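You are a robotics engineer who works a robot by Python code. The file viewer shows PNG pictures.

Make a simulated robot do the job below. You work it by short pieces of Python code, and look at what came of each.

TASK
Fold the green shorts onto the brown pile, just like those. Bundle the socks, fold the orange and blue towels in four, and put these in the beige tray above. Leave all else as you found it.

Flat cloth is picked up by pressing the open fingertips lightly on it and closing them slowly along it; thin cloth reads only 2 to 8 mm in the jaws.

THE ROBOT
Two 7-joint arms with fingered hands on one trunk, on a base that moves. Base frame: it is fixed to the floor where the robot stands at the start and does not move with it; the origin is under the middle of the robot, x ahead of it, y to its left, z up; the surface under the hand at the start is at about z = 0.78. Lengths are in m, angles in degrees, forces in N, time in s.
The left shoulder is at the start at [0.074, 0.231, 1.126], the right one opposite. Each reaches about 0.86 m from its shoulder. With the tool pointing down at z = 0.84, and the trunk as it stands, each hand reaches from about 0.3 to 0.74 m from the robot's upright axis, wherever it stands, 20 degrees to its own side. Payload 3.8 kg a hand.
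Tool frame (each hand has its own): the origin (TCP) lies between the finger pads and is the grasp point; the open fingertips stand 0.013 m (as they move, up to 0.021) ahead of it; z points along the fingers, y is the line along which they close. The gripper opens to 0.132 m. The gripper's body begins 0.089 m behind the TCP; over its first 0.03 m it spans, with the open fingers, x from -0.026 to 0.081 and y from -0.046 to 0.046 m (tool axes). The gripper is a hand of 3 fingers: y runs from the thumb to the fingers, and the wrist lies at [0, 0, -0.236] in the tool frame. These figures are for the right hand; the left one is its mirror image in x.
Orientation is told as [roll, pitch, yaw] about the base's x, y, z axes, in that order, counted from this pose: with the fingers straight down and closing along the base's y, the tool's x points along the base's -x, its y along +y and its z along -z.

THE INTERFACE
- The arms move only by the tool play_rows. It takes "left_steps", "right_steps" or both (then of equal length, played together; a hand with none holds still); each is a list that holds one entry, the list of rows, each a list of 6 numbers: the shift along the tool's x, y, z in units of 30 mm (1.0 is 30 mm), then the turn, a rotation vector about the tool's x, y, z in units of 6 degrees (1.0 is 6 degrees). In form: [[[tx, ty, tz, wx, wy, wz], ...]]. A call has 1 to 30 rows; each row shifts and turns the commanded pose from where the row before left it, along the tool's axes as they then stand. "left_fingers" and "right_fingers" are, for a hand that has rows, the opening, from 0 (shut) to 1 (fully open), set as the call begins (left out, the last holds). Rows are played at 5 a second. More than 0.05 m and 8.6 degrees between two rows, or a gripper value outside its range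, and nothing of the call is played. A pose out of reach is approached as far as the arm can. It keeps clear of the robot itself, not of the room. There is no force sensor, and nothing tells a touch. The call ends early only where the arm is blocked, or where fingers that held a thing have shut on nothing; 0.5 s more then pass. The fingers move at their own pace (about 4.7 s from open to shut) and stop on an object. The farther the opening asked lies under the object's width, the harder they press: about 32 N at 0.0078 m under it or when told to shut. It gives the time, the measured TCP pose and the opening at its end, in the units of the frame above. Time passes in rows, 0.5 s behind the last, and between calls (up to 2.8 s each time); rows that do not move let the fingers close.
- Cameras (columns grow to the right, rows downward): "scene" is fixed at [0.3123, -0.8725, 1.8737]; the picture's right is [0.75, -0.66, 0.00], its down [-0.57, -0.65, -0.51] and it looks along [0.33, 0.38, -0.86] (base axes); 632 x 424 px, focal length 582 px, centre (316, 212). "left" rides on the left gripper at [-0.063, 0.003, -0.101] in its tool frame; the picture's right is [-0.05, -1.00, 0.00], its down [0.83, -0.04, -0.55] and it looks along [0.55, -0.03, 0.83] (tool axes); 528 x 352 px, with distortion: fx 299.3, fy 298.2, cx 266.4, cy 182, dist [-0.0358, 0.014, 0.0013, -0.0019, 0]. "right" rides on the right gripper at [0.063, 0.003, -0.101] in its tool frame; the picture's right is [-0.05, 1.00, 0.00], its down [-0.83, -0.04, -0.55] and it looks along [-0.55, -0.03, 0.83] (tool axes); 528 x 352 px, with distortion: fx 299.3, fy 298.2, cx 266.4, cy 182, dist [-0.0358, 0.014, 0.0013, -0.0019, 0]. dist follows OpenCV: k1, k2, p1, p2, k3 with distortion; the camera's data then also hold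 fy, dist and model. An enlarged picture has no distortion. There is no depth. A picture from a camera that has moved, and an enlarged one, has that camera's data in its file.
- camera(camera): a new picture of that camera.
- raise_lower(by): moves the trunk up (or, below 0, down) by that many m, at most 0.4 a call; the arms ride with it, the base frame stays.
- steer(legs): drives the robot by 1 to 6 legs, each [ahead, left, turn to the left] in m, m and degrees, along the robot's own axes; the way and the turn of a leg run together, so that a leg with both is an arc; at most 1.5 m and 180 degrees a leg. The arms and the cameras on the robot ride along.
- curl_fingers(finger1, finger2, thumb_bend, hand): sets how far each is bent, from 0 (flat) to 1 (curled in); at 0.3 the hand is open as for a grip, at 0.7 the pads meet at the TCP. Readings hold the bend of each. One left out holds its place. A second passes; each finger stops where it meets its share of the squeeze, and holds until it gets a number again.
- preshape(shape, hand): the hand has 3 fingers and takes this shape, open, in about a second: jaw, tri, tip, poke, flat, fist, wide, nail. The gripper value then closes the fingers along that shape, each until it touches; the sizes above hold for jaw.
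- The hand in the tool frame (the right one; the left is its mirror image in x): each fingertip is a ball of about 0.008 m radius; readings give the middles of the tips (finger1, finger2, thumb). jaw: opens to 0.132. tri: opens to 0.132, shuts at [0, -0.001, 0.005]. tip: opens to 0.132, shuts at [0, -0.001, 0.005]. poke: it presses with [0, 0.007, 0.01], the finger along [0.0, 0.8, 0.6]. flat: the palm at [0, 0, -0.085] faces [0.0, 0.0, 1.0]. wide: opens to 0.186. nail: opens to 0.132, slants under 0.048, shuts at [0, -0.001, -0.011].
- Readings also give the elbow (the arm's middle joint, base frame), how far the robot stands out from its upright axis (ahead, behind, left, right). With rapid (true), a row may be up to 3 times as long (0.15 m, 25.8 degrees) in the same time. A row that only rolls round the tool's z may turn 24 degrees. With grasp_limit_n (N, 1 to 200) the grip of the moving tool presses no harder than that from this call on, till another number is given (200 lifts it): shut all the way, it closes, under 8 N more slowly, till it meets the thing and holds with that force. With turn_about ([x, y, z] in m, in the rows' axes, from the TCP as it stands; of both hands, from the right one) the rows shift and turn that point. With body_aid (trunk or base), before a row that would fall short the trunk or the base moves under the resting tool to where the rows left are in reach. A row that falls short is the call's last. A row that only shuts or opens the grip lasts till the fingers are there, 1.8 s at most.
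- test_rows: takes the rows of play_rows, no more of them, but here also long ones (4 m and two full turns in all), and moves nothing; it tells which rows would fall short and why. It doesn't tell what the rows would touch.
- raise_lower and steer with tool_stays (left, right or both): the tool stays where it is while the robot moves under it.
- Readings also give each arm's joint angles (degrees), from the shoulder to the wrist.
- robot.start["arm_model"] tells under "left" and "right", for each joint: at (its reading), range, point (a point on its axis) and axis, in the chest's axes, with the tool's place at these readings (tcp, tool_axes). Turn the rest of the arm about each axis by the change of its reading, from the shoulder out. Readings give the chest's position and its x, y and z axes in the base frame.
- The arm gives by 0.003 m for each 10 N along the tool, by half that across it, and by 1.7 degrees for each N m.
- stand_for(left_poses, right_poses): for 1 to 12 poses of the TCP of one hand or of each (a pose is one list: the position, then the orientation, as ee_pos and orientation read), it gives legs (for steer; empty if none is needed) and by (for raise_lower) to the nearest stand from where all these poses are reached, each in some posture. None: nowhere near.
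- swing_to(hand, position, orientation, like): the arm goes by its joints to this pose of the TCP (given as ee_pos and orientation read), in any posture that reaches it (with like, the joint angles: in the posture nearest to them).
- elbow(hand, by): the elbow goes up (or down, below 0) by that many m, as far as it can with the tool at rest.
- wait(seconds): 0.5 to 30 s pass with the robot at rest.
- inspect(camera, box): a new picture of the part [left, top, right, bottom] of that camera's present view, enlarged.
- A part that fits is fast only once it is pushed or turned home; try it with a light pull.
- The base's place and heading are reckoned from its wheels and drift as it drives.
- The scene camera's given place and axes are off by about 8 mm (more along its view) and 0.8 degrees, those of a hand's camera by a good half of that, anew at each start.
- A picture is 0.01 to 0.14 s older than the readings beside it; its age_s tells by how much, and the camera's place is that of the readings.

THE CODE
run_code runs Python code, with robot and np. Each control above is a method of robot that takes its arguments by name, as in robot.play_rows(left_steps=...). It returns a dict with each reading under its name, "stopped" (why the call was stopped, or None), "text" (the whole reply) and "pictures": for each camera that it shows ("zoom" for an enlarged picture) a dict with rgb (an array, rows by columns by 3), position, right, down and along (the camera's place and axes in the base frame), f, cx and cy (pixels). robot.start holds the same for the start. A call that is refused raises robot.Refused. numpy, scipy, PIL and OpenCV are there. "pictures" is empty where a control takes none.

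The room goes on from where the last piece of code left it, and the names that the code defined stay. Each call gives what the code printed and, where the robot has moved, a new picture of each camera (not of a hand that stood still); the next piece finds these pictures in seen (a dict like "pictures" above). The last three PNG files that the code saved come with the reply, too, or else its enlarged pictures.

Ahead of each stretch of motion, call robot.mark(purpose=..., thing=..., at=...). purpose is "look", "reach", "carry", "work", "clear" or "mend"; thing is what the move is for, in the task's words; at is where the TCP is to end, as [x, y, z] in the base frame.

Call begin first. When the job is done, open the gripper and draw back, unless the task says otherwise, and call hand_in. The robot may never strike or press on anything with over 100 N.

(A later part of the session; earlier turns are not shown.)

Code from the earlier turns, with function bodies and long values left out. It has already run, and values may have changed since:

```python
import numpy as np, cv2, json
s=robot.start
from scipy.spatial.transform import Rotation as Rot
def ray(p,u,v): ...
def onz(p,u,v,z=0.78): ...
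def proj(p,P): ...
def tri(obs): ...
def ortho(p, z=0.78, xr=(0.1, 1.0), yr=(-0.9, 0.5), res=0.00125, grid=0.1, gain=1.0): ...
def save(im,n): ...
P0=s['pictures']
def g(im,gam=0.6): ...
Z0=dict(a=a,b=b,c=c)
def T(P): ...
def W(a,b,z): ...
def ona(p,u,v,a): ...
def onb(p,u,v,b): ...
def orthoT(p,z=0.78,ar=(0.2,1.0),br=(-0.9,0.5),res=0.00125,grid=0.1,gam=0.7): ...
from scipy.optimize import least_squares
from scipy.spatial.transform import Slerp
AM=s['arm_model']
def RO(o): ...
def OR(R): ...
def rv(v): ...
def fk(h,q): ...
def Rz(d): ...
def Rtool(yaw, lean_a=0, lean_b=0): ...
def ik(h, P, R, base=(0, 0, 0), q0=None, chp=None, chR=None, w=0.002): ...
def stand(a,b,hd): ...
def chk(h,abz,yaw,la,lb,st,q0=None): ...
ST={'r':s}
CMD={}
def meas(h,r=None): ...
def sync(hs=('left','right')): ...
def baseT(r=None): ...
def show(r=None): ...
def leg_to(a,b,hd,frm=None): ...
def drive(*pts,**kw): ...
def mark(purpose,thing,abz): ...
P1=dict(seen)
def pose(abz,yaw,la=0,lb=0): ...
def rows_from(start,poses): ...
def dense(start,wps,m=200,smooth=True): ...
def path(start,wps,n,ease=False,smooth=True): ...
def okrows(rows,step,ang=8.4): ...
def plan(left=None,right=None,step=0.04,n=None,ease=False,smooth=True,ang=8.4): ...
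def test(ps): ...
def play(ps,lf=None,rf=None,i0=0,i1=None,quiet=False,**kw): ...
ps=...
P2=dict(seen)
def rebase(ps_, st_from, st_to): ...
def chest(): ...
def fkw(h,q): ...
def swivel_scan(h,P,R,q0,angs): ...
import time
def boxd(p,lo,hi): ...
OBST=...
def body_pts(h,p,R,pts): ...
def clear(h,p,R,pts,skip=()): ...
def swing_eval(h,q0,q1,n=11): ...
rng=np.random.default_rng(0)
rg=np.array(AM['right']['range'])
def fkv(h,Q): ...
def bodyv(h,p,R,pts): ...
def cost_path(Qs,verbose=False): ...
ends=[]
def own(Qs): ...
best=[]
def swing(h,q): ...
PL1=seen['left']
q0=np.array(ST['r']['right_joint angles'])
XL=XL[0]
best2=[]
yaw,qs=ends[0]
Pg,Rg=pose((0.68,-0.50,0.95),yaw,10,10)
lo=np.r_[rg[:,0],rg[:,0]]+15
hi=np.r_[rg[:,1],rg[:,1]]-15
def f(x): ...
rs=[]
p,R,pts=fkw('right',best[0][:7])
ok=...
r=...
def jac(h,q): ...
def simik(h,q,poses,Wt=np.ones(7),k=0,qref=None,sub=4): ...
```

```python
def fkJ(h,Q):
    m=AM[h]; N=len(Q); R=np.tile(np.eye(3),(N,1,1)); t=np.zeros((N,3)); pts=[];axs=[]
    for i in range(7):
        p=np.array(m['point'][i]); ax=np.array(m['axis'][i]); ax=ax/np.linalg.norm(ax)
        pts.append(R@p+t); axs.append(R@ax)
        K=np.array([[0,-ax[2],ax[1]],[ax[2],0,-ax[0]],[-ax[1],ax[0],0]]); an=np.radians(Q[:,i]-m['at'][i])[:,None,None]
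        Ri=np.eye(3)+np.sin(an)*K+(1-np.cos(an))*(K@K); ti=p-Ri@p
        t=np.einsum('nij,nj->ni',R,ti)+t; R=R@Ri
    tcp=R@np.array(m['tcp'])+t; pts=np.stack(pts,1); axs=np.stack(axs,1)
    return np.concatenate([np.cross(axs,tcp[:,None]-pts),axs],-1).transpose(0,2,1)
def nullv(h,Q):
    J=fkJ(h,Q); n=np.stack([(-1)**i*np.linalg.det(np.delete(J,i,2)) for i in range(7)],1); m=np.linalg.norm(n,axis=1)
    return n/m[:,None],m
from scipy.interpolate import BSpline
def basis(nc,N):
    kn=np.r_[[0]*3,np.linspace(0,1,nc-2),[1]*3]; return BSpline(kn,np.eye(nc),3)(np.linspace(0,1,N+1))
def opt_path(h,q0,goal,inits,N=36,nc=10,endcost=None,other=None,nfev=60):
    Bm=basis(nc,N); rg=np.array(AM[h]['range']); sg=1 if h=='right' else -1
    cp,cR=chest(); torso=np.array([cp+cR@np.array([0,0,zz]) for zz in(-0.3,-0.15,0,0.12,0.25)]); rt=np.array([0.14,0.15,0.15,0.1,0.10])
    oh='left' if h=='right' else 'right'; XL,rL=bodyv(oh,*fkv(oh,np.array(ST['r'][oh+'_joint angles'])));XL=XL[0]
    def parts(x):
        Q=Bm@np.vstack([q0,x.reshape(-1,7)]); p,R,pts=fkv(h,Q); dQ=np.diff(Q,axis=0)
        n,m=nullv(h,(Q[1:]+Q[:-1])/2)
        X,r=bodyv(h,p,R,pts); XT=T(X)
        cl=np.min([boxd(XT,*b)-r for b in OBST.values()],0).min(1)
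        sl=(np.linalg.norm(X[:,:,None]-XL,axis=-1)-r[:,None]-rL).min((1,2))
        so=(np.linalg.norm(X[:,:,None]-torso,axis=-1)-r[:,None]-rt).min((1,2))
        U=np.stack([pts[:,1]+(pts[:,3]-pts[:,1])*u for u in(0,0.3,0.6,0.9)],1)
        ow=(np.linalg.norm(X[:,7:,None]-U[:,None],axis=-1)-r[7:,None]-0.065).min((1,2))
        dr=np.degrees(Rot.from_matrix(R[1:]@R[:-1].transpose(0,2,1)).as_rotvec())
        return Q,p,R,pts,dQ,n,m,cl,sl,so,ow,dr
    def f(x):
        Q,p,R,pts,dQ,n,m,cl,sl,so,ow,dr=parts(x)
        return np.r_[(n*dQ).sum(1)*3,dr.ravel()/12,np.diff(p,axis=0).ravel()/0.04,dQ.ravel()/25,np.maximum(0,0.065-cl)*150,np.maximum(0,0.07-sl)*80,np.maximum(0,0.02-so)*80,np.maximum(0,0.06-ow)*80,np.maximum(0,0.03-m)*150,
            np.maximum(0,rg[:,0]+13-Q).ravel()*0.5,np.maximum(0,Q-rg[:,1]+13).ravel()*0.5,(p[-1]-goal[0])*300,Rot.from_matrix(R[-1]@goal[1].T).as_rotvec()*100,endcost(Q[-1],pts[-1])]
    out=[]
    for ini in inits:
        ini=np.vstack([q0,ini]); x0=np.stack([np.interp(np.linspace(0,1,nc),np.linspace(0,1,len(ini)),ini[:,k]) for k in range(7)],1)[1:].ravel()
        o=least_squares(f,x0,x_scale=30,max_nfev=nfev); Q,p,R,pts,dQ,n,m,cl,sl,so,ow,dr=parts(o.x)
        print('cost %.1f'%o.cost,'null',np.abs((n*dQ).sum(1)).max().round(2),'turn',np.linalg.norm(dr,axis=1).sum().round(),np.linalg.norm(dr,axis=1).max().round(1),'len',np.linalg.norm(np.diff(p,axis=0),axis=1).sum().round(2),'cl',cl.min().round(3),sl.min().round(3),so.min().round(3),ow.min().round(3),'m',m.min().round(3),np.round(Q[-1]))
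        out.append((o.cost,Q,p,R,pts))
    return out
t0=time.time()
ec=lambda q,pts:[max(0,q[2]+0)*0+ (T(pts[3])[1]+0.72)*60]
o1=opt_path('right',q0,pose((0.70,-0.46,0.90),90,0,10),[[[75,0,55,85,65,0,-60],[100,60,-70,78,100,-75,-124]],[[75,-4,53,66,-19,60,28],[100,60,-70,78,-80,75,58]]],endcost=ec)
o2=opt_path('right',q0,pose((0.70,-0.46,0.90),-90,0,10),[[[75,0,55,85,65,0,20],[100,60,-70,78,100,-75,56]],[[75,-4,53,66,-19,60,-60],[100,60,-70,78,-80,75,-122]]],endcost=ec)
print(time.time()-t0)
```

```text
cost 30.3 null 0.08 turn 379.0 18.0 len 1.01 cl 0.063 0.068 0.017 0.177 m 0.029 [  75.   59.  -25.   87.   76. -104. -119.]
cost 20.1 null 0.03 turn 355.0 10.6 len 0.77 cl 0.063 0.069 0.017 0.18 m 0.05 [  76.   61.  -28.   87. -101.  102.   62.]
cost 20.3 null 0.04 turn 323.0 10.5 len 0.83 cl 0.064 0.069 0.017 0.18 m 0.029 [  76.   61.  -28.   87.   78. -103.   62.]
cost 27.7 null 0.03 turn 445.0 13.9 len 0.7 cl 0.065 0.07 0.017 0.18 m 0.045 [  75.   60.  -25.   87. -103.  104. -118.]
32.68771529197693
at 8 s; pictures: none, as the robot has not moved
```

```python
c_,Q,p,R,pts=o1[1]
wps=[(p[i],R[i]) for i in range(1,len(p))]
CMD['right']=meas('right')
pr=plan(right=wps,step=0.045,smooth=False,ang=8.5)
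print(len(pr['right']))
o=simik('right',q0,pr['right'])
for i in range(0,len(o),3):
    pp,RR,pt=fkw('right',o[i]); print(i,np.round(o[i]),T(pp),T(RR[:,2]).round(1),T(pt[3]),min(clear('right',pp,RR,pt).values()))
print(o[-1])
test({'right':pr['right'][1::2]})
```

```text
42
0 [153.  -4. 108. 100.  58.  93. -10.] [ 0.615 -0.564  1.101] [ 0.  -0.1 -1. ] [ 0.358 -0.389  1.282] 0.167
3 [145.  -6. 100.  89.  47.  87.  -5.] [ 0.661 -0.605  1.133] [ 0.1 -0.5 -0.9] [ 0.377 -0.377  1.242] 0.125
6 [134.  -7.  93.  82.  36.  80.   2.] [ 0.695 -0.637  1.164] [ 0.1 -0.8 -0.6] [ 0.398 -0.371  1.188] 0.094
9 [122.  -9.  84.  79.  24.  73.   9.] [ 0.712 -0.656  1.196] [ 0.1 -1.  -0.2] [ 0.414 -0.372  1.124] 0.078
12 [108.  -9.  75.  78.  11.  68.  17.] [ 0.72  -0.651  1.224] [ 0.1 -1.   0.3] [ 0.425 -0.386  1.054] 0.065
15 [95. -7. 65. 79. -3. 65. 25.] [ 0.721 -0.622  1.246] [ 0.  -0.8  0.7] [ 0.432 -0.416  0.987] 0.067
18 [ 83.  -0.  54.  79. -15.  64.  32.] [ 0.713 -0.584  1.267] [-0.  -0.4  0.9] [ 0.446 -0.465  0.937] 0.07
21 [ 75.  10.  45.  80. -27.  65.  38.] [ 0.7   -0.544  1.283] [-0.1  0.   1. ] [ 0.467 -0.53   0.91 ] 0.068
24 [ 67.  23.  38.  81. -37.  68.  44.] [ 0.691 -0.509  1.27 ] [-0.2  0.4  0.9] [ 0.484 -0.604  0.901] 0.061
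27 [ 61.  35.  32.  83. -46.  72.  49.] [ 0.687 -0.481  1.228] [-0.2  0.8  0.6] [ 0.492 -0.679  0.91 ] 0.066
30 [ 58.  47.  24.  83. -55.  78.  53.] [ 0.689 -0.459  1.17 ] [-0.2  1.   0.2] [ 0.498 -0.736  0.938] 0.07
33 [ 60.  57.  13.  83. -64.  84.  57.] [ 0.693 -0.446  1.102] [-0.2  1.  -0.2] [ 0.506 -0.767  0.978] 0.071
36 [ 64.  63.  -0.  85. -76.  91.  59.] [ 0.696 -0.448  1.028] [-0.1  0.8 -0.6] [ 0.515 -0.776  1.013] 0.073
39 [ 71.  64. -16.  87. -90.  97.  60.] [ 0.697 -0.456  0.95 ] [-0.1  0.4 -0.9] [ 0.527 -0.759  1.031] 0.075
[  76.118   61.215  -28.106   86.788 -101.357  102.486   61.904]
21 rows: every row is in reach
right fingertips at the last pose, as now bent (base frame): [[0.548, -0.587, 0.892], [0.553, -0.563, 0.896], [0.65, -0.595, 0.895]]
at 8 s; pictures: scene
```

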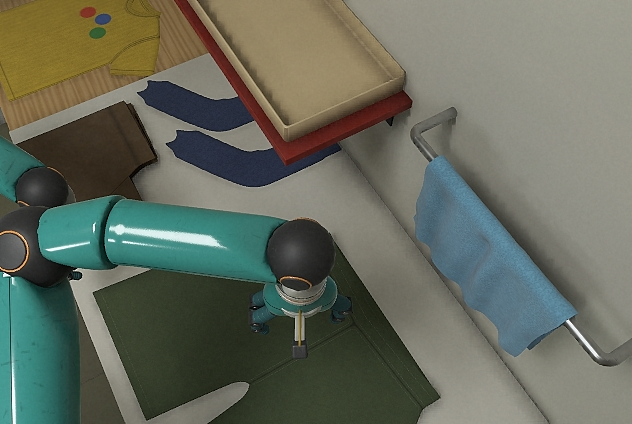

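```python
mark('reach','green shorts',(0.70,-0.46,0.90))
r=play(pr,rf=0.055,i1=15)
print('model',o[14])
if not r['stopped'] and np.abs(np.array(r['right_joint angles'])-o[14]).max()<12:
    r=play(pr,i0=15,i1=35); print('model',o[34])
```

```text
t 12.1 stopped None base [ 0.058 -0.472 27.   ] chest [-0.0023, -0.4612, 1.1023]
  left tcp [0.3596, -0.2004, 0.9004] dev mm [-0.4, -0.4, 0.4] ang 0.2 z [-0.0, -0.0, -1.0] y [-1.0, 0.0, 0.0] open 0.0542 bend [0.53, 0.53, 0.54] 
     tips [[-0.0119, 0.0347, 0.0052], [0.013, 0.0355, 0.0055], [0.0, -0.0366, 0.004]] q [138.3, 59.6, -108.8, 124.5, -73.1, 63.0, 56.5] elb [0.189 0.01  1.264]
  right tcp [0.7215, -0.6332, 1.2389] dev mm [0.4, 0.4, -0.1] ang 0.3 z [0.05, -0.84, 0.54] y [-0.8, -0.36, -0.48] open 0.0556 bend [0.53, 0.53, 0.53] 
     tips [[0.0122, 0.0354, 0.0051], [-0.0115, 0.0353, 0.005], [-0.0001, -0.0365, 0.0042]] q [98.6, -7.5, 67.6, 78.3, 2.1, 65.6, 21.7] elb [ 0.43  -0.405  1.006]
model [98.986 -7.803 68.151 78.511  1.761 65.401 22.015]
t 16.5 stopped None base [ 0.058 -0.472 27.   ] chest [-0.0023, -0.4613, 1.1025]
  left tcp [0.3597, -0.2005, 0.9002] dev mm [-0.3, -0.5, 0.2] ang 0.2 z [-0.0, -0.0, -1.0] y [-1.0, 0.0, 0.0] open 0.0542 bend [0.53, 0.53, 0.54] 
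     tips [[-0.0119, 0.0347, 0.0052], [0.013, 0.0355, 0.0055], [0.0, -0.0366, 0.004]] q [138.2, 59.5, -108.9, 124.5, -73.1, 63.0, 56.5] elb [0.189 0.009 1.264]
  right tcp [0.6947, -0.4465, 1.0764] dev mm [0.2, -0.8, -1.1] ang 0.2 z [-0.14, 0.92, -0.37] y [-0.98, -0.07, 0.21] open 0.0556 bend [0.53, 0.53, 0.53] 
     tips [[0.0122, 0.0354, 0.0051], [-0.0115, 0.0353, 0.005], [-0.0001, -0.0365, 0.0042]] q [61.0, 59.5, 9.2, 83.0, -68.1, 86.8, 57.3] elb [ 0.51  -0.772  0.991]
model [ 60.9    59.643   9.107  83.228 -67.886  86.462  57.491]
at 17 s; pictures: scene, right
```

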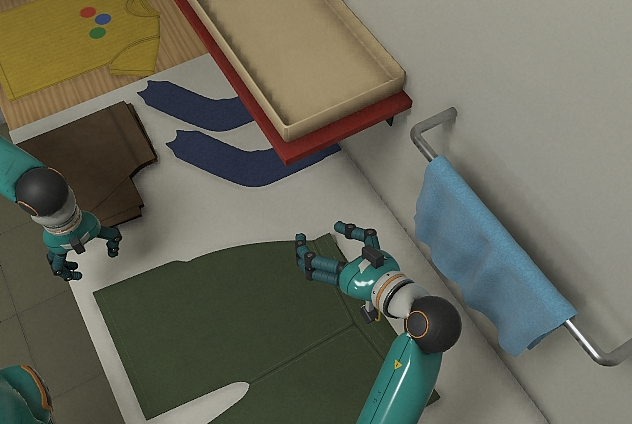

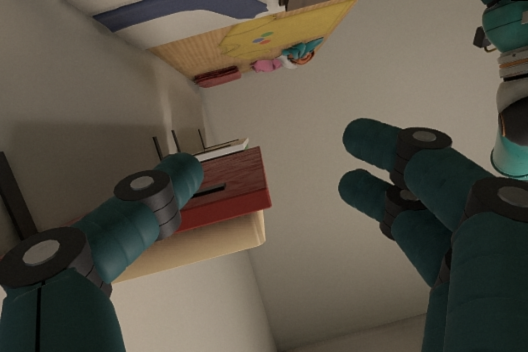

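```python
P3=dict(seen)
z=robot.inspect(camera='right',box=[180,5,360,110])['pictures']['zoom']; Z0['left1']=z
save(cv2.resize(g(z['rgb'])[::-1,::-1],None,fx=2,fy=2,interpolation=cv2.INTER_CUBIC),'a')
z2=robot.inspect(camera='right',box=[130,100,310,260])['pictures']['zoom']; Z0['left2']=z2
save(cv2.resize(g(z2['rgb'])[::-1,::-1],None,fx=2,fy=2,interpolation=cv2.INTER_CUBIC),'b')
save(orthoT(z,ar=(0.2,1.0),br=(0.2,1.8),res=0.0015),'c')
```

```text
at 17 s; pictures: a.png, b.png, c.png
```

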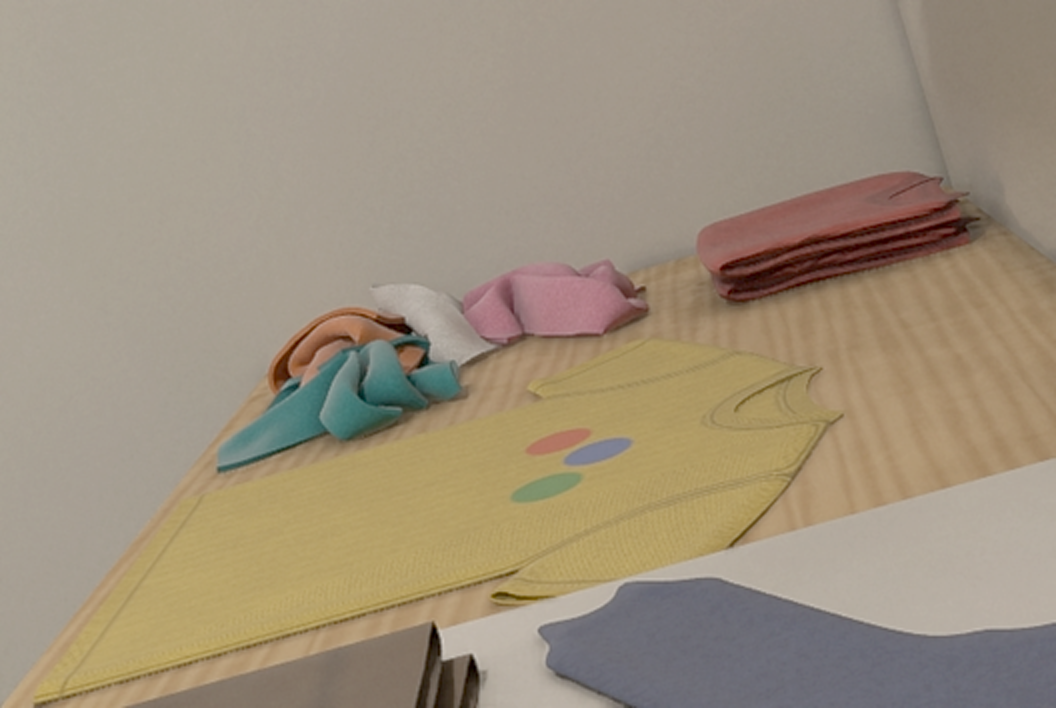

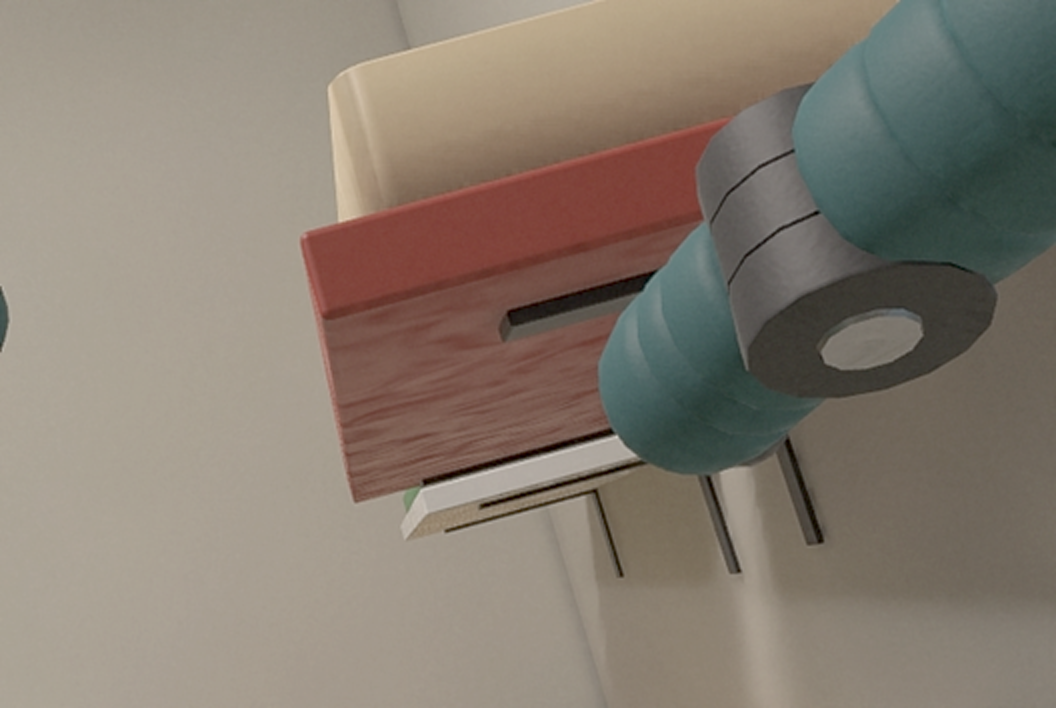

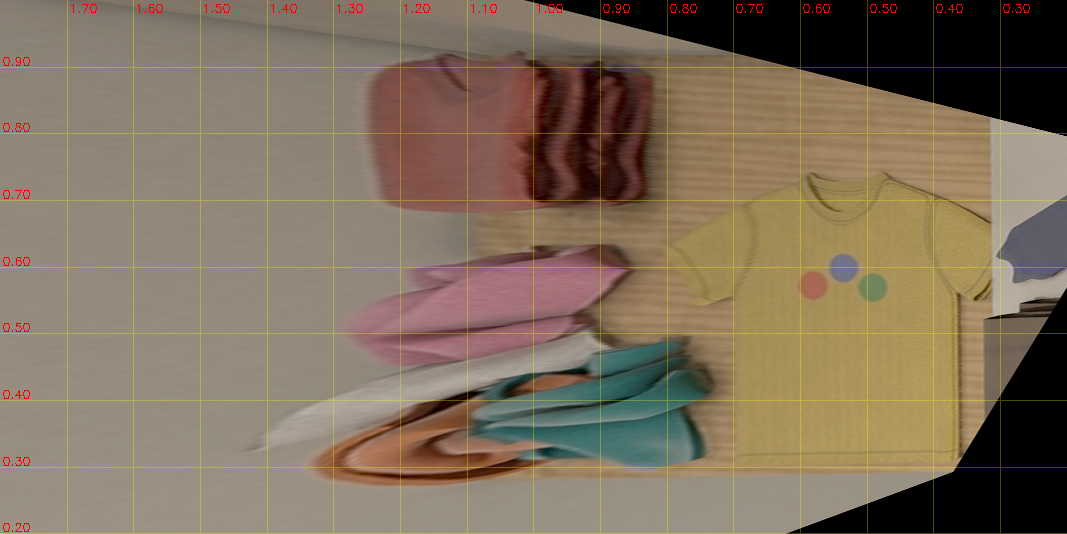

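```python
rest=pr['right'][35:]
save_cmd=CMD['right']; CMD['right']=rest[-2]
more=plan(right=[pose((0.75,-0.36,0.85),90,0,9)],step=0.03)['right']; CMD['right']=save_cmd
pp={'right':rest[:-1]+more}
def predict(ps,every=3):
    for h,p_ in ps.items():
        o=simik(h,ST['r'][h+'_joint angles'],p_); cl={}
        for i in range(len(o)):
            pp,RR,pt=fkw(h,o[i]); c=clear(h,pp,RR,pt)
            for k in c: cl[k]=min(cl.get(k,9),c[k])
        print(h,len(o),'rows; end q',np.round(o[-1]),'err %.3f'%np.linalg.norm(pp-p_[-1][0]),'elb',T(pt[3]),'min clear',cl,'limit margin',np.round(np.minimum(o-np.array(AM[h]['range'])[:,0],np.array(AM[h]['range'])[:,1]-o).min(0)))
predict(pp)
r=play(pp)
```

```text
right 11 rows; end q [  89.   43.  -38.   57. -111.   95.   53.] err 0.000 elb [ 0.548 -0.611  1.033] min clear {'shelf': 0.039, 'rail': 0.05, 'wall': 0.112, 'table': 0.055} limit margin [ 81.  66. 109.  55.  53.  15. 111.]
t 19.2 stopped None base [ 0.058 -0.472 27.   ] chest [-0.0024, -0.4613, 1.1028]
  left tcp [0.3597, -0.2005, 0.9003] dev mm [-0.3, -0.5, 0.3] ang 0.2 z [-0.0, -0.0, -1.0] y [-1.0, 0.0, 0.0] open 0.0542 bend [0.53, 0.53, 0.54] 
     tips [[-0.0119, 0.0347, 0.0052], [0.013, 0.0355, 0.0055], [0.0, -0.0366, 0.004]] q [139.2, 59.2, -110.1, 124.4, -72.7, 62.1, 56.2] elb [0.189 0.007 1.268]
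  right tcp [0.7496, -0.3608, 0.8489] dev mm [-0.4, -0.8, -1.1] ang 0.2 z [-0.0, 0.16, -0.99] y [-1.0, -0.0, 0.0] open 0.0556 bend [0.53, 0.53, 0.53] 
     tips [[0.0122, 0.0354, 0.0051], [-0.0115, 0.0353, 0.005], [-0.0001, -0.0365, 0.0042]] q [88.9, 43.3, -38.6, 57.0, -110.9, 94.9, 52.5] elb [ 0.548 -0.612  1.034]
at 19 s; pictures: scene, right
```

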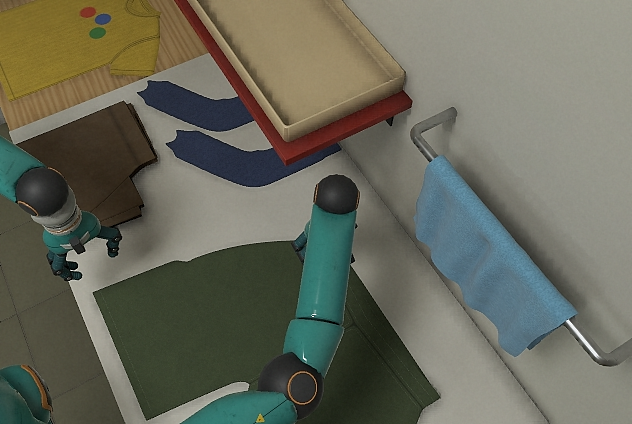

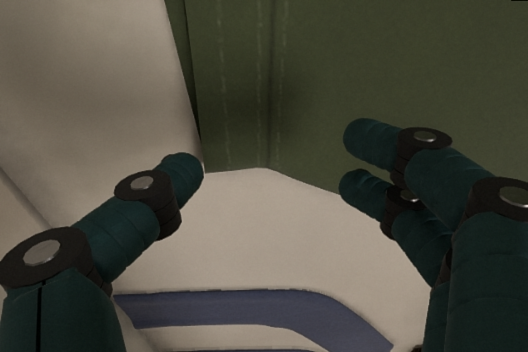

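```python
P4=dict(seen)
def pt(name,obs):
    X,e=tri(obs); print(name,np.round(T(X),4).tolist(),np.round(e,4)); return X
pt('hem L (left cam)',[(P1['left'],166,35),(P2['left'],186,15),(PL1,216,82)])
pt('hem L inner',[(P1['left'],311,115),(P2['left'],299,189),(PL1,224,311)])
pt('crotch',[(P1['left'],392,32),(P2['left'],424,156),(PL1,366,330)])
pt('crotch R',[(P0['right'],173,90.5),(P1['right'],344,70),(P2['right'],346,14)])
pt('waist mid R',[(P0['right'],176,183),(P1['right'],293,162),(P2['right'],195,106)])
pt('waist L',[(P0['right'],251,212.5),(P1['right'],348,209),(P2['right'],234,213),(P4['right'],204,172)])
pt('waist seam L',[(P0['right'],254,199),(P1['right'],356,197),(P2['right'],254,203),(P4['right'],268,168)])
save(orthoT(P4['right'],z=0.785,ar=(0.62,0.86),br=(-0.44,-0.2),res=0.0004,grid=0.02),'a')
save(orthoT(PL1,z=0.782,ar=(0.24,0.56),br=(-0.4,-0.1),res=0.0005,grid=0.02),'b')
```

```text
hem L (left cam) [0.322, -0.1988, 0.7845] [0.003 0.001 0.001]
hem L inner [0.3214, -0.4795, 0.7833] [0.001 0.001 0.   ]
crotch [0.5065, -0.5142, 0.7862] [0.002 0.004 0.003]
crotch R [0.5042, -0.4991, 0.775] [0.009 0.001 0.009]
waist mid R [0.7395, -0.4968, 0.7698] [0.009 0.003 0.01 ]
waist L [0.8011, -0.3004, 0.7793] [0.008 0.001 0.004 0.006]
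waist seam L [0.7573, -0.3007, 0.7785] [0.009 0.003 0.005 0.007]
at 19 s; pictures: a.png, b.png
```

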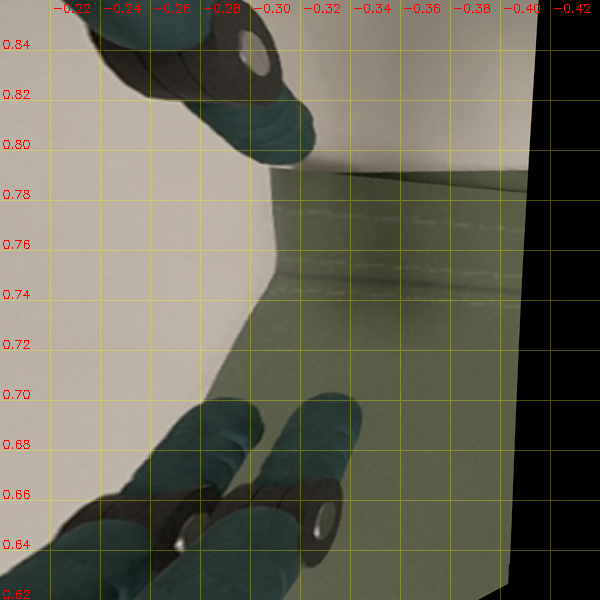

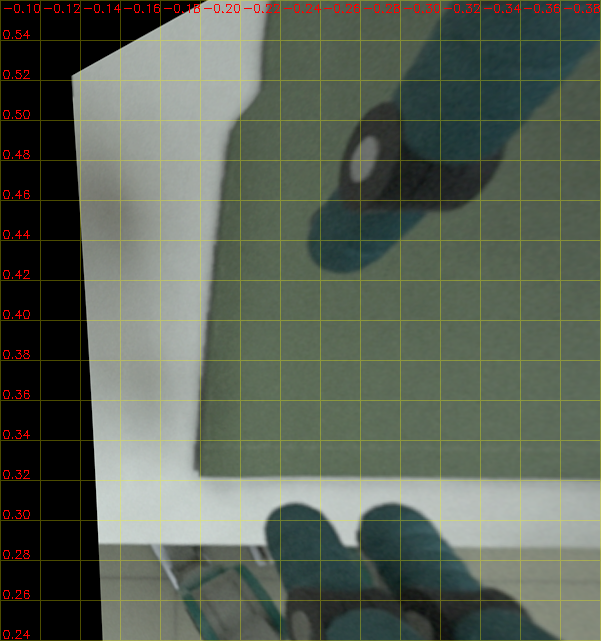

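```python
def overlay_tips(h,pic,r=None,sc=2):
    r=r or ST['r']; P,R=meas(h,r); im=cv2.resize(g(pic['rgb'],0.55),None,fx=sc,fy=sc,interpolation=cv2.INTER_CUBIC)
    for t in r[h+'_fingertips']:
        X=P+R@np.array(t); uv=proj(pic,X); d=(X-pic['position'])@pic['along']; rad=0.008/d*pic['f']
        cv2.circle(im,(int((uv[0]+0.5)*sc),int((uv[1]+0.5)*sc)),int(rad*sc),(255,0,0),1)
    return im
pl=robot.camera(camera='left')['pictures']['left']
save(overlay_tips('right',P4['right']),'a'); save(overlay_tips('left',pl),'b')
```

```text
at 19 s; pictures: a.png, b.png
```

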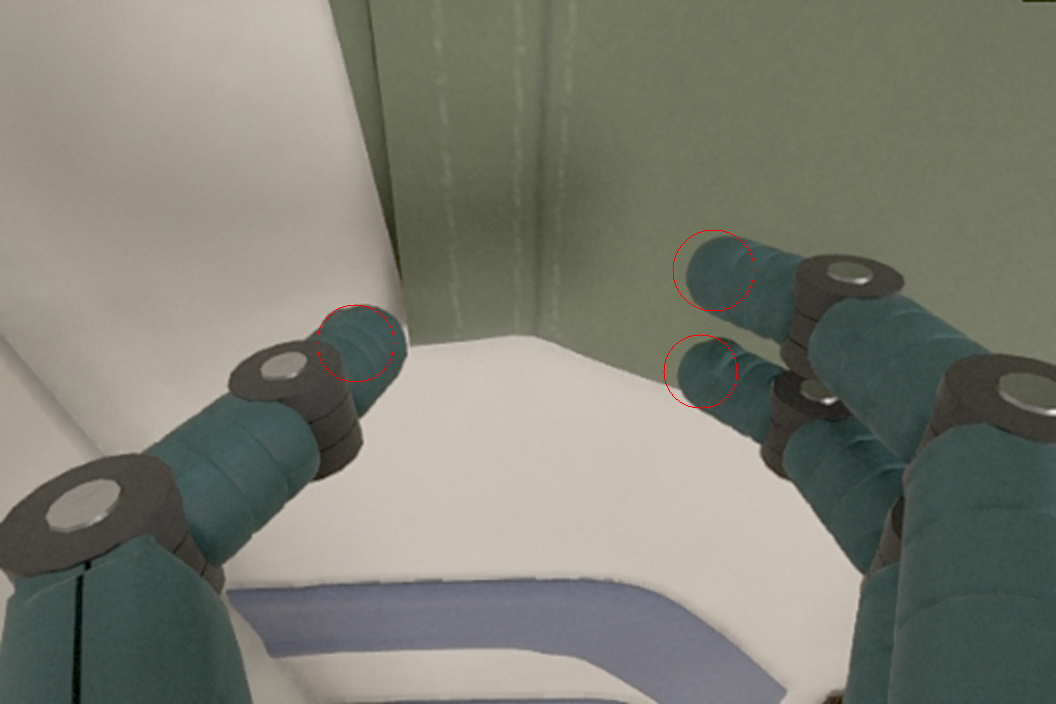

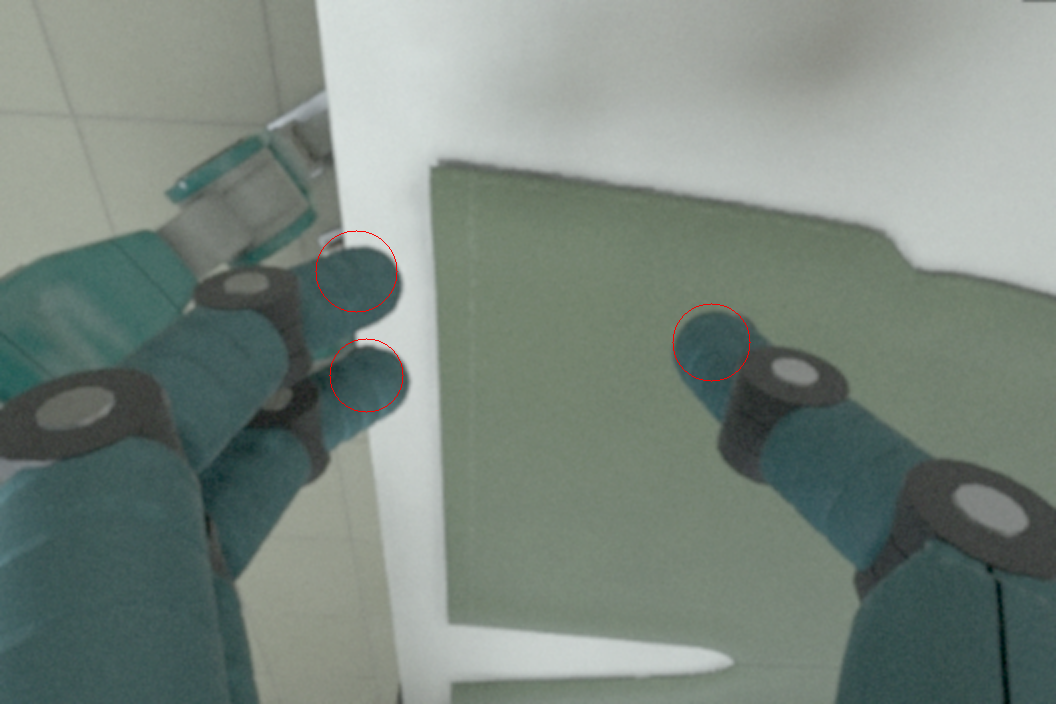

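```python
def fix(pic,h):
    p=dict(pic); P,R=None,None
    if h=='right': p['position']=np.array(pic['position'])-0.0024*np.array(pic['right'])-0.0006*np.array(pic['down'])
    if h=='left': p['position']=np.array(pic['position'])-0.0006*np.array(pic['right'])-0.002*np.array(pic['down'])
    return p
mark('reach','green shorts',(0.749,-0.326,0.796))
pp=plan(left=[pose((0.368,-0.219,0.83),90),pose((0.368,-0.219,0.797),90)],right=[pose((0.749,-0.332,0.812),90,0,4),pose((0.749,-0.326,0.797),90,0,3)],step=0.02,ease=True)
predict(pp)
r=play(pp)
```

```text
left 7 rows; end q [ 129.   48. -116.  121.  -87.   52.   66.] err 0.000 elb [ 0.246 -0.014  1.213] min clear {'shelf': 0.286, 'rail': 0.454, 'wall': 0.494, 'table': 0.002} limit margin [ 32.  71.  31.  20.  77.  54. 106.]
right 7 rows; end q [  94.   32.  -45.   40. -116.   91.   49.] err 0.000 elb [ 0.533 -0.546  1.032] min clear {'shelf': 0.015, 'rail': 0.051, 'wall': 0.112, 'table': 0.002} limit margin [ 76.  55. 102.  38.  48.  20. 119.]
t 21.1 stopped None base [ 0.058 -0.472 27.   ] chest [-0.0022, -0.4613, 1.1019]
  left tcp [0.3682, -0.2194, 0.7975] dev mm [0.2, -0.4, 0.5] ang 0.2 z [-0.0, 0.0, -1.0] y [-1.0, 0.0, 0.0] open 0.0542 bend [0.53, 0.53, 0.54] 
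     tips [[-0.0119, 0.0347, 0.0052], [0.013, 0.0355, 0.0055], [0.0, -0.0366, 0.004]] q [129.0, 48.1, -115.4, 120.9, -87.2, 53.1, 66.3] elb [ 0.246 -0.014  1.212]
  right tcp [0.7488, -0.3275, 0.7964] dev mm [-0.2, -1.5, -0.6] ang 0.2 z [-0.0, 0.05, -1.0] y [-1.0, -0.0, 0.0] open 0.0556 bend [0.53, 0.53, 0.53] 
     tips [[0.0122, 0.0354, 0.0051], [-0.0115, 0.0353, 0.005], [-0.0001, -0.0365, 0.0042]] q [93.5, 32.7, -44.8, 40.2, -115.7, 90.7, 48.9] elb [ 0.534 -0.547  1.031]
at 21 s; pictures: scene, right, left
```

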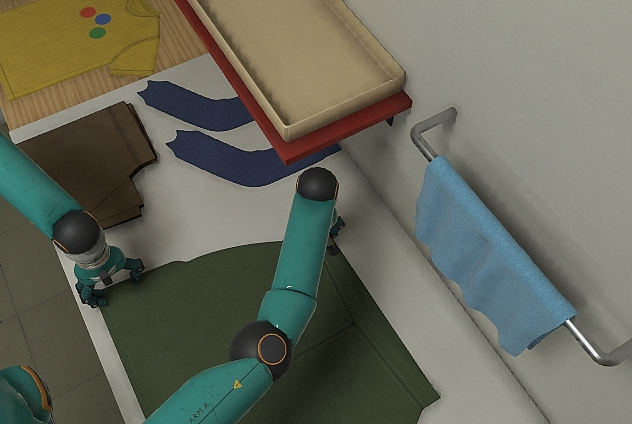

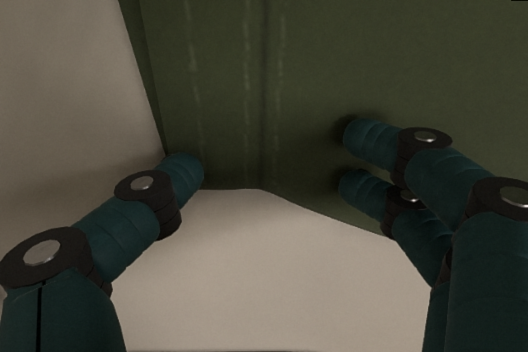

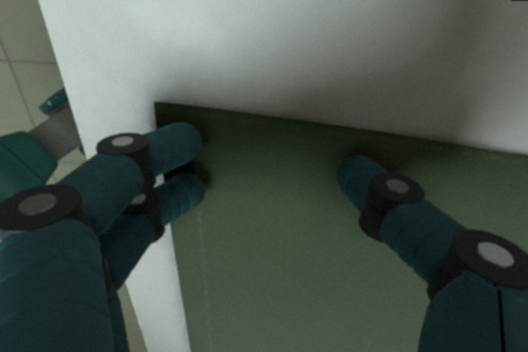

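```python
def shift(h,da=0,db=0,dz=0): return (CMD[h][0]+W(da,db,dz),CMD[h][1])
pp=plan(left=[shift('left',dz=-0.004)],right=[shift('right',dz=-0.004)],n=2)
r=play(pp)
```

```text
t 21.6 stopped None base [ 0.058 -0.472 27.   ] chest [-0.003, -0.4617, 1.1021]
  left tcp [0.3681, -0.2193, 0.7964] dev mm [0.1, -0.3, 3.4] ang 0.2 z [0.0, 0.0, -1.0] y [-1.0, 0.0, 0.0] open 0.0546 bend [0.53, 0.54, 0.54] 
     tips [[-0.0119, 0.0347, 0.0052], [0.013, 0.0355, 0.0055], [0.0, -0.0366, 0.004]] q [128.8, 48.0, -115.4, 120.8, -87.5, 53.0, 66.4] elb [ 0.247 -0.014  1.212]
  right tcp [0.7484, -0.3273, 0.794] dev mm [-0.6, -1.3, 1.0] ang 0.2 z [-0.0, 0.05, -1.0] y [-1.0, -0.0, 0.0] open 0.0556 bend [0.54, 0.53, 0.53] 
     tips [[0.0122, 0.0354, 0.0051], [-0.0115, 0.0353, 0.005], [-0.0001, -0.0365, 0.0042]] q [93.4, 32.5, -44.9, 39.8, -115.7, 90.3, 48.7] elb [ 0.534 -0.547  1.031]
at 22 s; pictures: scene
```

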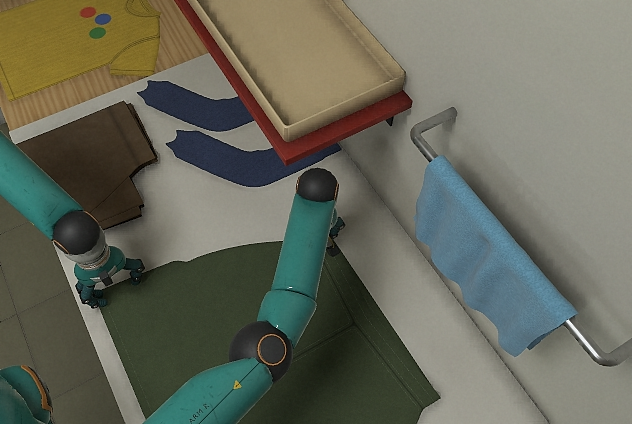

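```python
def hold(ps,n): return {h:p+[p[-1]]*n for h,p in ps.items()}
def cat(*pss): return {h:sum((p[h] for p in pss),[]) for h in pss[0]}
mark('work','green shorts',(0.724,-0.326,0.793))
def lin(h,p0,p1,n):
    sl=Slerp([0,1],Rot.from_matrix([p0[1],p1[1]])); return [(p0[0]+(p1[0]-p0[0])*u,sl(u).as_matrix()) for u in np.arange(1,n+1)/n]
l0=pose((0.3705,-0.219,0.7942),90,-1,0); l1=pose((0.393,-0.219,0.7942),90,-1,0)
r0=pose((0.7465,-0.326,0.7922),90,-1,3); r1=pose((0.724,-0.326,0.7922),90,-1,3)
pp=hold({'left':[l0]+lin('left',l0,l1,8),'right':[r0]+lin('right',r0,r1,8)},3)
r=play(pp,lf=0,rf=0)
pics={c:robot.camera(camera=c)['pictures'][c] for c in('left','right')}
```

```text
t 24.5 stopped None base [ 0.058 -0.472 27.   ] chest [-0.0034, -0.4618, 1.1019]
  left tcp [0.3923, -0.2197, 0.7975] dev mm [-0.7, -0.7, 3.3] ang 0.4 z [-0.01, 0.0, -1.0] y [-1.0, 0.0, 0.01] open 0.0003 bend [0.7, 0.69, 0.69] 
     tips [[-0.0119, 0.0075, 0.0055], [0.012, 0.0094, 0.0058], [-0.0003, -0.0115, 0.0036]] q [127.7, 46.2, -113.7, 114.8, -83.4, 54.5, 61.0] elb [ 0.254 -0.02   1.205]
  right tcp [0.7236, -0.3269, 0.7954] dev mm [-0.4, -0.9, 3.2] ang 0.4 z [-0.01, 0.05, -1.0] y [-1.0, -0.0, 0.01] open 0.0 bend [0.69, 0.71, 0.67] 
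     tips [[0.0122, 0.0082, 0.0065], [-0.0122, 0.0038, 0.0064], [-0.0004, -0.0156, 0.0054]] q [90.0, 35.3, -44.5, 51.0, -115.0, 93.1, 55.3] elb [ 0.536 -0.568  1.018]
at 25 s; pictures: scene, right, left
```

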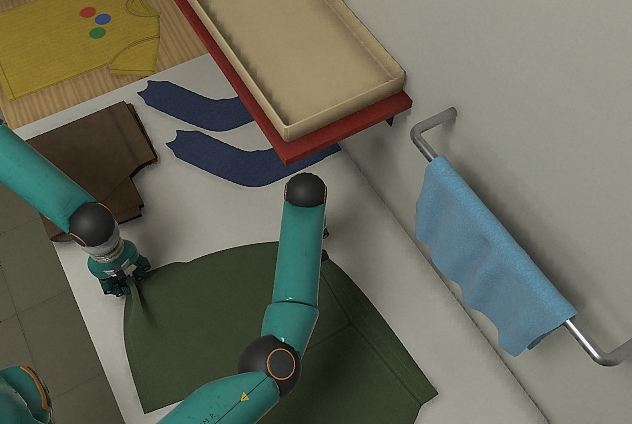

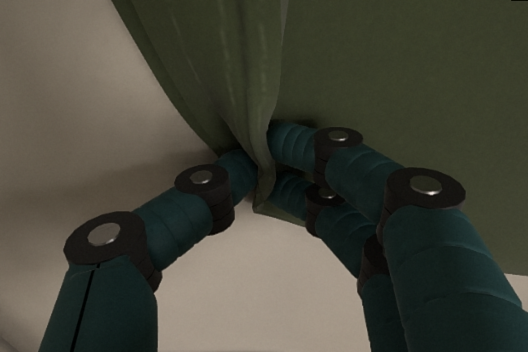

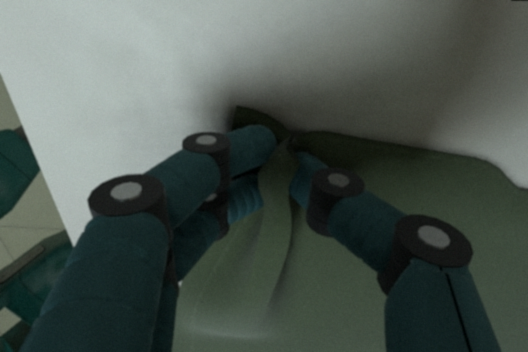

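```python
def selfclear(qL,qR):
    XL,rL=bodyv('left',*fkv('left',qL));XR,rR=bodyv('right',*fkv('right',qR))
    aa=(np.linalg.norm(XL[:,:,None]-XR[:,None],axis=-1)-rL[:,None]-rR).min()
    cp,cR=chest(); torso=np.array([cp+cR@np.array([0,0,zz]) for zz in(-0.3,-0.15,0,0.12,0.25)]); rt=np.array([0.14,0.15,0.15,0.1,0.10])
    return round(float(aa),3),[round(float((np.linalg.norm(X[:,:,None]-torso,axis=-1)-r_[:,None]-rt).min()),3) for X,r_ in((XL,rL),(XR,rR))]
def simulate(seq,q=None):
    # seq: list of ('rows',ps) / ('stay',stand) ; simulated in the present base by rebasing
    now=tuple(baseT()); st=now; q=q or {h:np.array(ST['r'][h+'_joint angles']) for h in('left','right')}; cur=dict(CMD)
    for kind,x in seq:
        if kind=='rows':
            pp={h:rebase(x[h] if h in x else [cur[h]]*len(next(iter(x.values()))),st,now) for h in q}; sts=[st]*len(pp['left'])
            for h in x: cur[h]=x[h][-1]
        elif kind=='stay':
            sts=[tuple(np.array(st)+(np.array(x)-np.array(st))*u) for u in np.linspace(0.1,1,10)]
            pp={h:[rebase([cur[h]],s_,now)[0] for s_ in sts] for h in q}; st=x
        elif kind=='ride':
            cur={h:rebase([cur[h]],st,x)[0] for h in cur}; st=x; print('ride ->',{h:T(cur[h][0]) for h in cur}); continue
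        o={h:simik(h,q[h],pp[h]) for h in q}
        for h in q:
            rg=np.array(AM[h]['range']); p,R,pts=fkv(h,o[h]); err=np.linalg.norm(p-np.array([a[0] for a in pp[h]]),axis=1).max(); cl={}
            for i in range(len(p)):
                (pw,Rw),=rebase([(p[i],R[i])],now,sts[i]); ptw=np.array([rebase([(u,R[i])],now,sts[i])[0][0] for u in pts[i]])
                for k,v in clear(h,pw,Rw,ptw).items(): cl[k]=min(cl.get(k,9),v)
            print(kind,h,len(p),'q',np.round(o[h][-1]),'err %.3f'%err,'lim',np.round(np.minimum(o[h]-rg[:,0],rg[:,1]-o[h]).min(0)),cl,'elb',T(ptw[3]))
            q[h]=o[h][-1]
        print('   self',selfclear(o['left'],o['right']),'hand dist max %.3f'%max(np.linalg.norm(a[0]-b[0]) for a,b in zip(pp['left'],pp['right'])))
    return q
def plan_from(start,**kw):
    old=dict(CMD); CMD.update(start)
    try: return plan(**kw)
    finally: CMD.update(old)
def last(ps): return {h:p[-1] for h,p in ps.items()}
f1=plan(left=[pose((0.395,-0.25,0.86),90),pose((0.40,-0.36,0.97),90,0,0),pose((0.41,-0.47,1.03),90,0,0)],
        right=[pose((0.722,-0.355,0.845),90,0,10),pose((0.715,-0.46,0.925),90,5,17),pose((0.71,-0.58,0.925),90,10,25)],step=0.025,ease=True)
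endst=(0.04,-1.0,44)
f2=plan_from(last(f1),left=[pose((0.405,-0.56,1.04),90,0,10),pose((0.395,-0.70,0.95),90,0,22),pose((0.393,-0.80,0.84),90,0,30)],
        right=[pose((0.715,-0.615,0.90),90,10,28),pose((0.724,-0.672,0.835),90,10,30)],step=0.025,ease=True)
simulate([('rows',f1),('stay',endst),('rows',f2)])
test(f1)
```

```text
rows left 19 q [153.  20. -89.  89. -51.  77.  68.] err 0.000 lim [ 17.  43.  34.  28.  82.  38. 104.] {'shelf': 0.244, 'rail': 0.364, 'wall': 0.452, 'table': 0.009} elb [ 0.277 -0.206  1.314]
rows right 19 q [ 42.  81.  -1.  99. -88.  82.  52.] err 0.000 lim [ 81.  60. 103.  45.  50.  17. 110.] {'shelf': 0.021, 'rail': 0.066, 'wall': 0.138, 'table': 0.006} elb [ 0.459 -0.873  1.05 ]
   self (0.204, [0.036, 0.133]) hand dist max 0.347
stay left 10 q [132.  41. -96.  50. -64.  94.  -9.] err 0.000 lim [ 19.  49.  51.  46. 100.  21. 108.] {'shelf': 0.267, 'rail': 0.364, 'wall': 0.452, 'table': 0.235} elb [ 0.121 -0.54   1.232]
stay right 10 q [ 100.   35.  -36.   43. -121.   78.   68.] err 0.000 lim [ 70.  58. 111.  41.  43.  28.  96.] {'shelf': 0.28, 'rail': 0.076, 'wall': 0.161, 'table': 0.13} elb [ 0.525 -0.933  1.073]
   self (0.211, [0.053, 0.126]) hand dist max 0.336
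rows left 23 q [ 140.    2. -106.   88.  -80.   81.   64.] err 0.000 lim [ 27.  25.  41.  50.  84.  22. 108.] {'shelf': 0.273, 'rail': 0.365, 'wall': 0.453, 'table': 0.045} elb [ 0.238 -0.721  1.207]
rows right 23 q [  75.   49.  -31.   70. -118.   71.   72.] err 0.000 lim [ 71.  59. 111.  42.  43.  37. 100.] {'shelf': 0.284, 'rail': 0.076, 'wall': 0.147, 'table': 0.04} elb [ 0.554 -1.054  0.988]
   self (0.058, [0.027, 0.128]) hand dist max 0.355
19 rows: every row is in reach
left fingertips at the last pose, as now bent (base frame): [[0.31, -0.527, 1.025], [0.304, -0.55, 1.025], [0.32, -0.541, 1.028]]
right fingertips at the last pose, as now bent (base frame): [[0.58, -0.713, 0.915], [0.586, -0.691, 0.924], [0.599, -0.707, 0.924]]
at 27 s; pictures: scene
```

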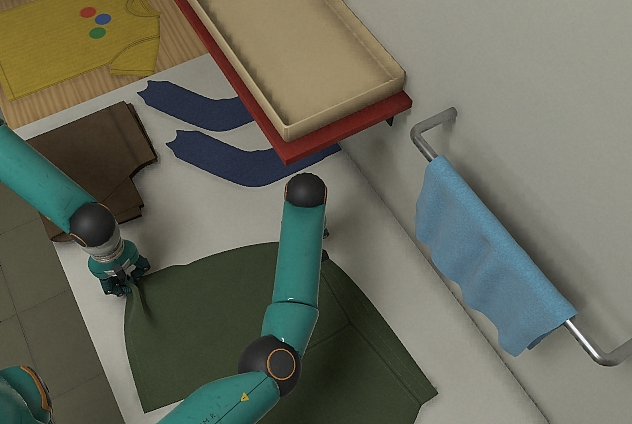

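```python
mark('work','green shorts',(0.724,-0.68,0.81))
r=play(f1,i1=7)
```

```text
t 29.4 stopped None base [ 0.058 -0.472 27.   ] chest [-0.0024, -0.4611, 1.1028]
  left tcp [0.3959, -0.277, 0.8956] dev mm [-0.3, -0.0, -0.1] ang 0.1 z [-0.0, 0.0, -1.0] y [-1.0, 0.0, 0.0] open 0.0 bend [0.71, 0.71, 0.69] 
     tips [[-0.0121, 0.0056, 0.0055], [0.0116, 0.0062, 0.0051], [0.0, -0.0073, 0.0022]] q [138.1, 44.3, -104.9, 115.8, -70.6, 62.4, 63.3] elb [ 0.251 -0.05   1.262]
  right tcp [0.7202, -0.3861, 0.88] dev mm [0.3, -1.1, -0.1] ang 0.3 z [0.03, 0.21, -0.98] y [-1.0, 0.0, -0.03] open 0.0007 bend [0.71, 0.72, 0.67] 
     tips [[0.0119, 0.0054, 0.0055], [-0.0119, 0.004, 0.0056], [0.0003, -0.012, 0.0041]] q [82.1, 51.2, -32.8, 76.2, -107.9, 97.7, 60.8] elb [ 0.545 -0.668  1.024]
at 29 s; pictures: scene, right, left
```

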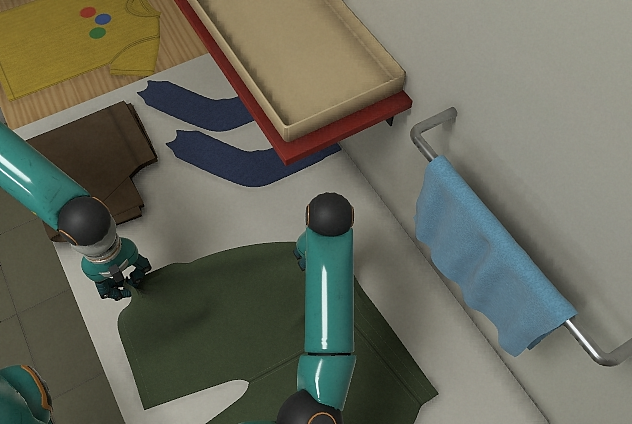

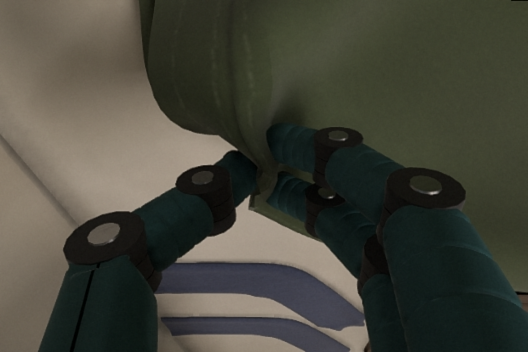

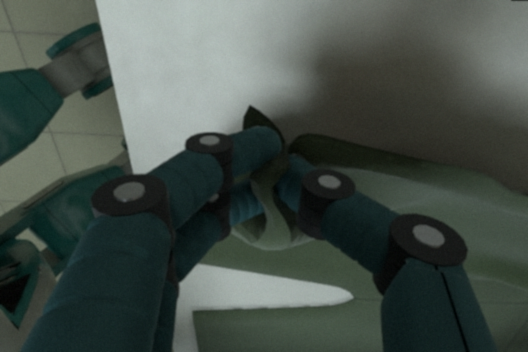

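```python
r=play(f1,i0=7)
```

```text
t 32.5 stopped None base [ 0.058 -0.472 27.   ] chest [-0.0023, -0.4613, 1.1024]
  left tcp [0.4099, -0.4708, 1.0298] dev mm [-0.1, -0.8, -0.2] ang 0.2 z [-0.0, 0.0, -1.0] y [-1.0, 0.0, 0.0] open 0.0 bend [0.71, 0.71, 0.69] 
     tips [[-0.0121, 0.0056, 0.0055], [0.0116, 0.0062, 0.0051], [0.0, -0.0073, 0.0022]] q [152.8, 19.7, -88.8, 89.2, -51.1, 77.5, 67.9] elb [ 0.28  -0.206  1.313]
  right tcp [0.7096, -0.5809, 0.9251] dev mm [-0.4, -0.9, 0.1] ang 0.5 z [0.17, 0.41, -0.9] y [-0.99, 0.07, -0.15] open 0.0007 bend [0.71, 0.72, 0.67] 
     tips [[0.0119, 0.0054, 0.0055], [-0.0117, 0.0031, 0.0053], [0.0003, -0.012, 0.0041]] q [42.3, 79.9, 0.4, 99.2, -89.5, 83.9, 51.6] elb [ 0.461 -0.87   1.044]
at 33 s; pictures: scene, right, left
```

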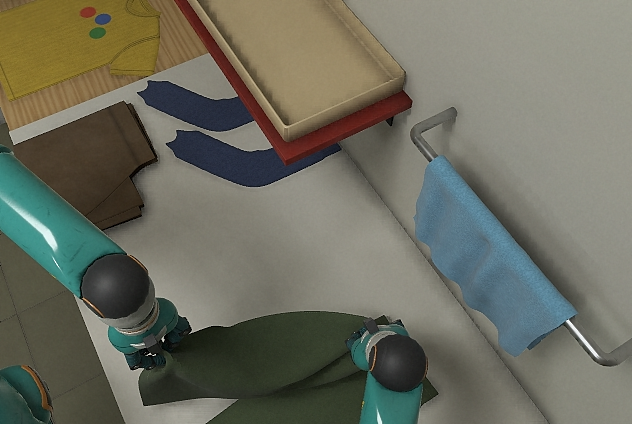

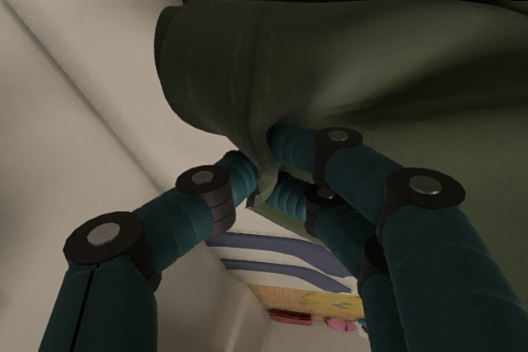

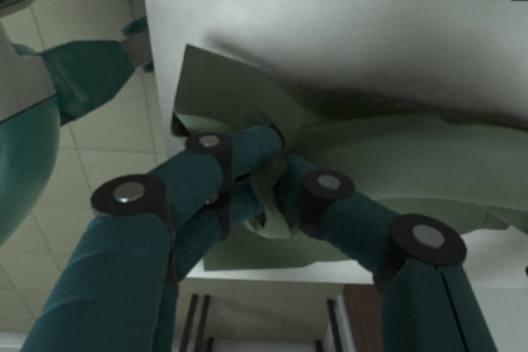

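```python
P5=dict(seen)
z=robot.inspect(camera='left',box=[140,240,400,352])['pictures']['zoom']; save(cv2.resize(g(z['rgb'])[::-1,::-1],None,fx=2,fy=2,interpolation=cv2.INTER_CUBIC),'a')
for uv in[(193,296),(207,296),(331,300),(318,341)]: print(uv,T(onz(P5['left'],*uv,0)))
print(T(onz(P2['left'],365,315,0)),T(onz(P2['left'],376,311,0)))
save(orthoT(P5['left'],z=0,ar=(-0.8,1.0),br=(-2.6,-0.6),res=0.003,grid=0.2),'b')
save(orthoT(P2['left'],z=0,ar=(-0.8,1.0),br=(-2.6,-0.6),res=0.003,grid=0.2),'c')
```

```text
(193, 296) [ 0.032 -2.03   0.   ]
(207, 296) [ 0.118 -2.025  0.   ]
(331, 300) [ 0.886 -2.026  0.   ]
(318, 341) [ 0.877 -2.512  0.   ]
[ 0.036 -2.164  0.   ] [ 0.116 -2.159  0.   ]
at 34 s; pictures: a.png, b.png, c.png
```

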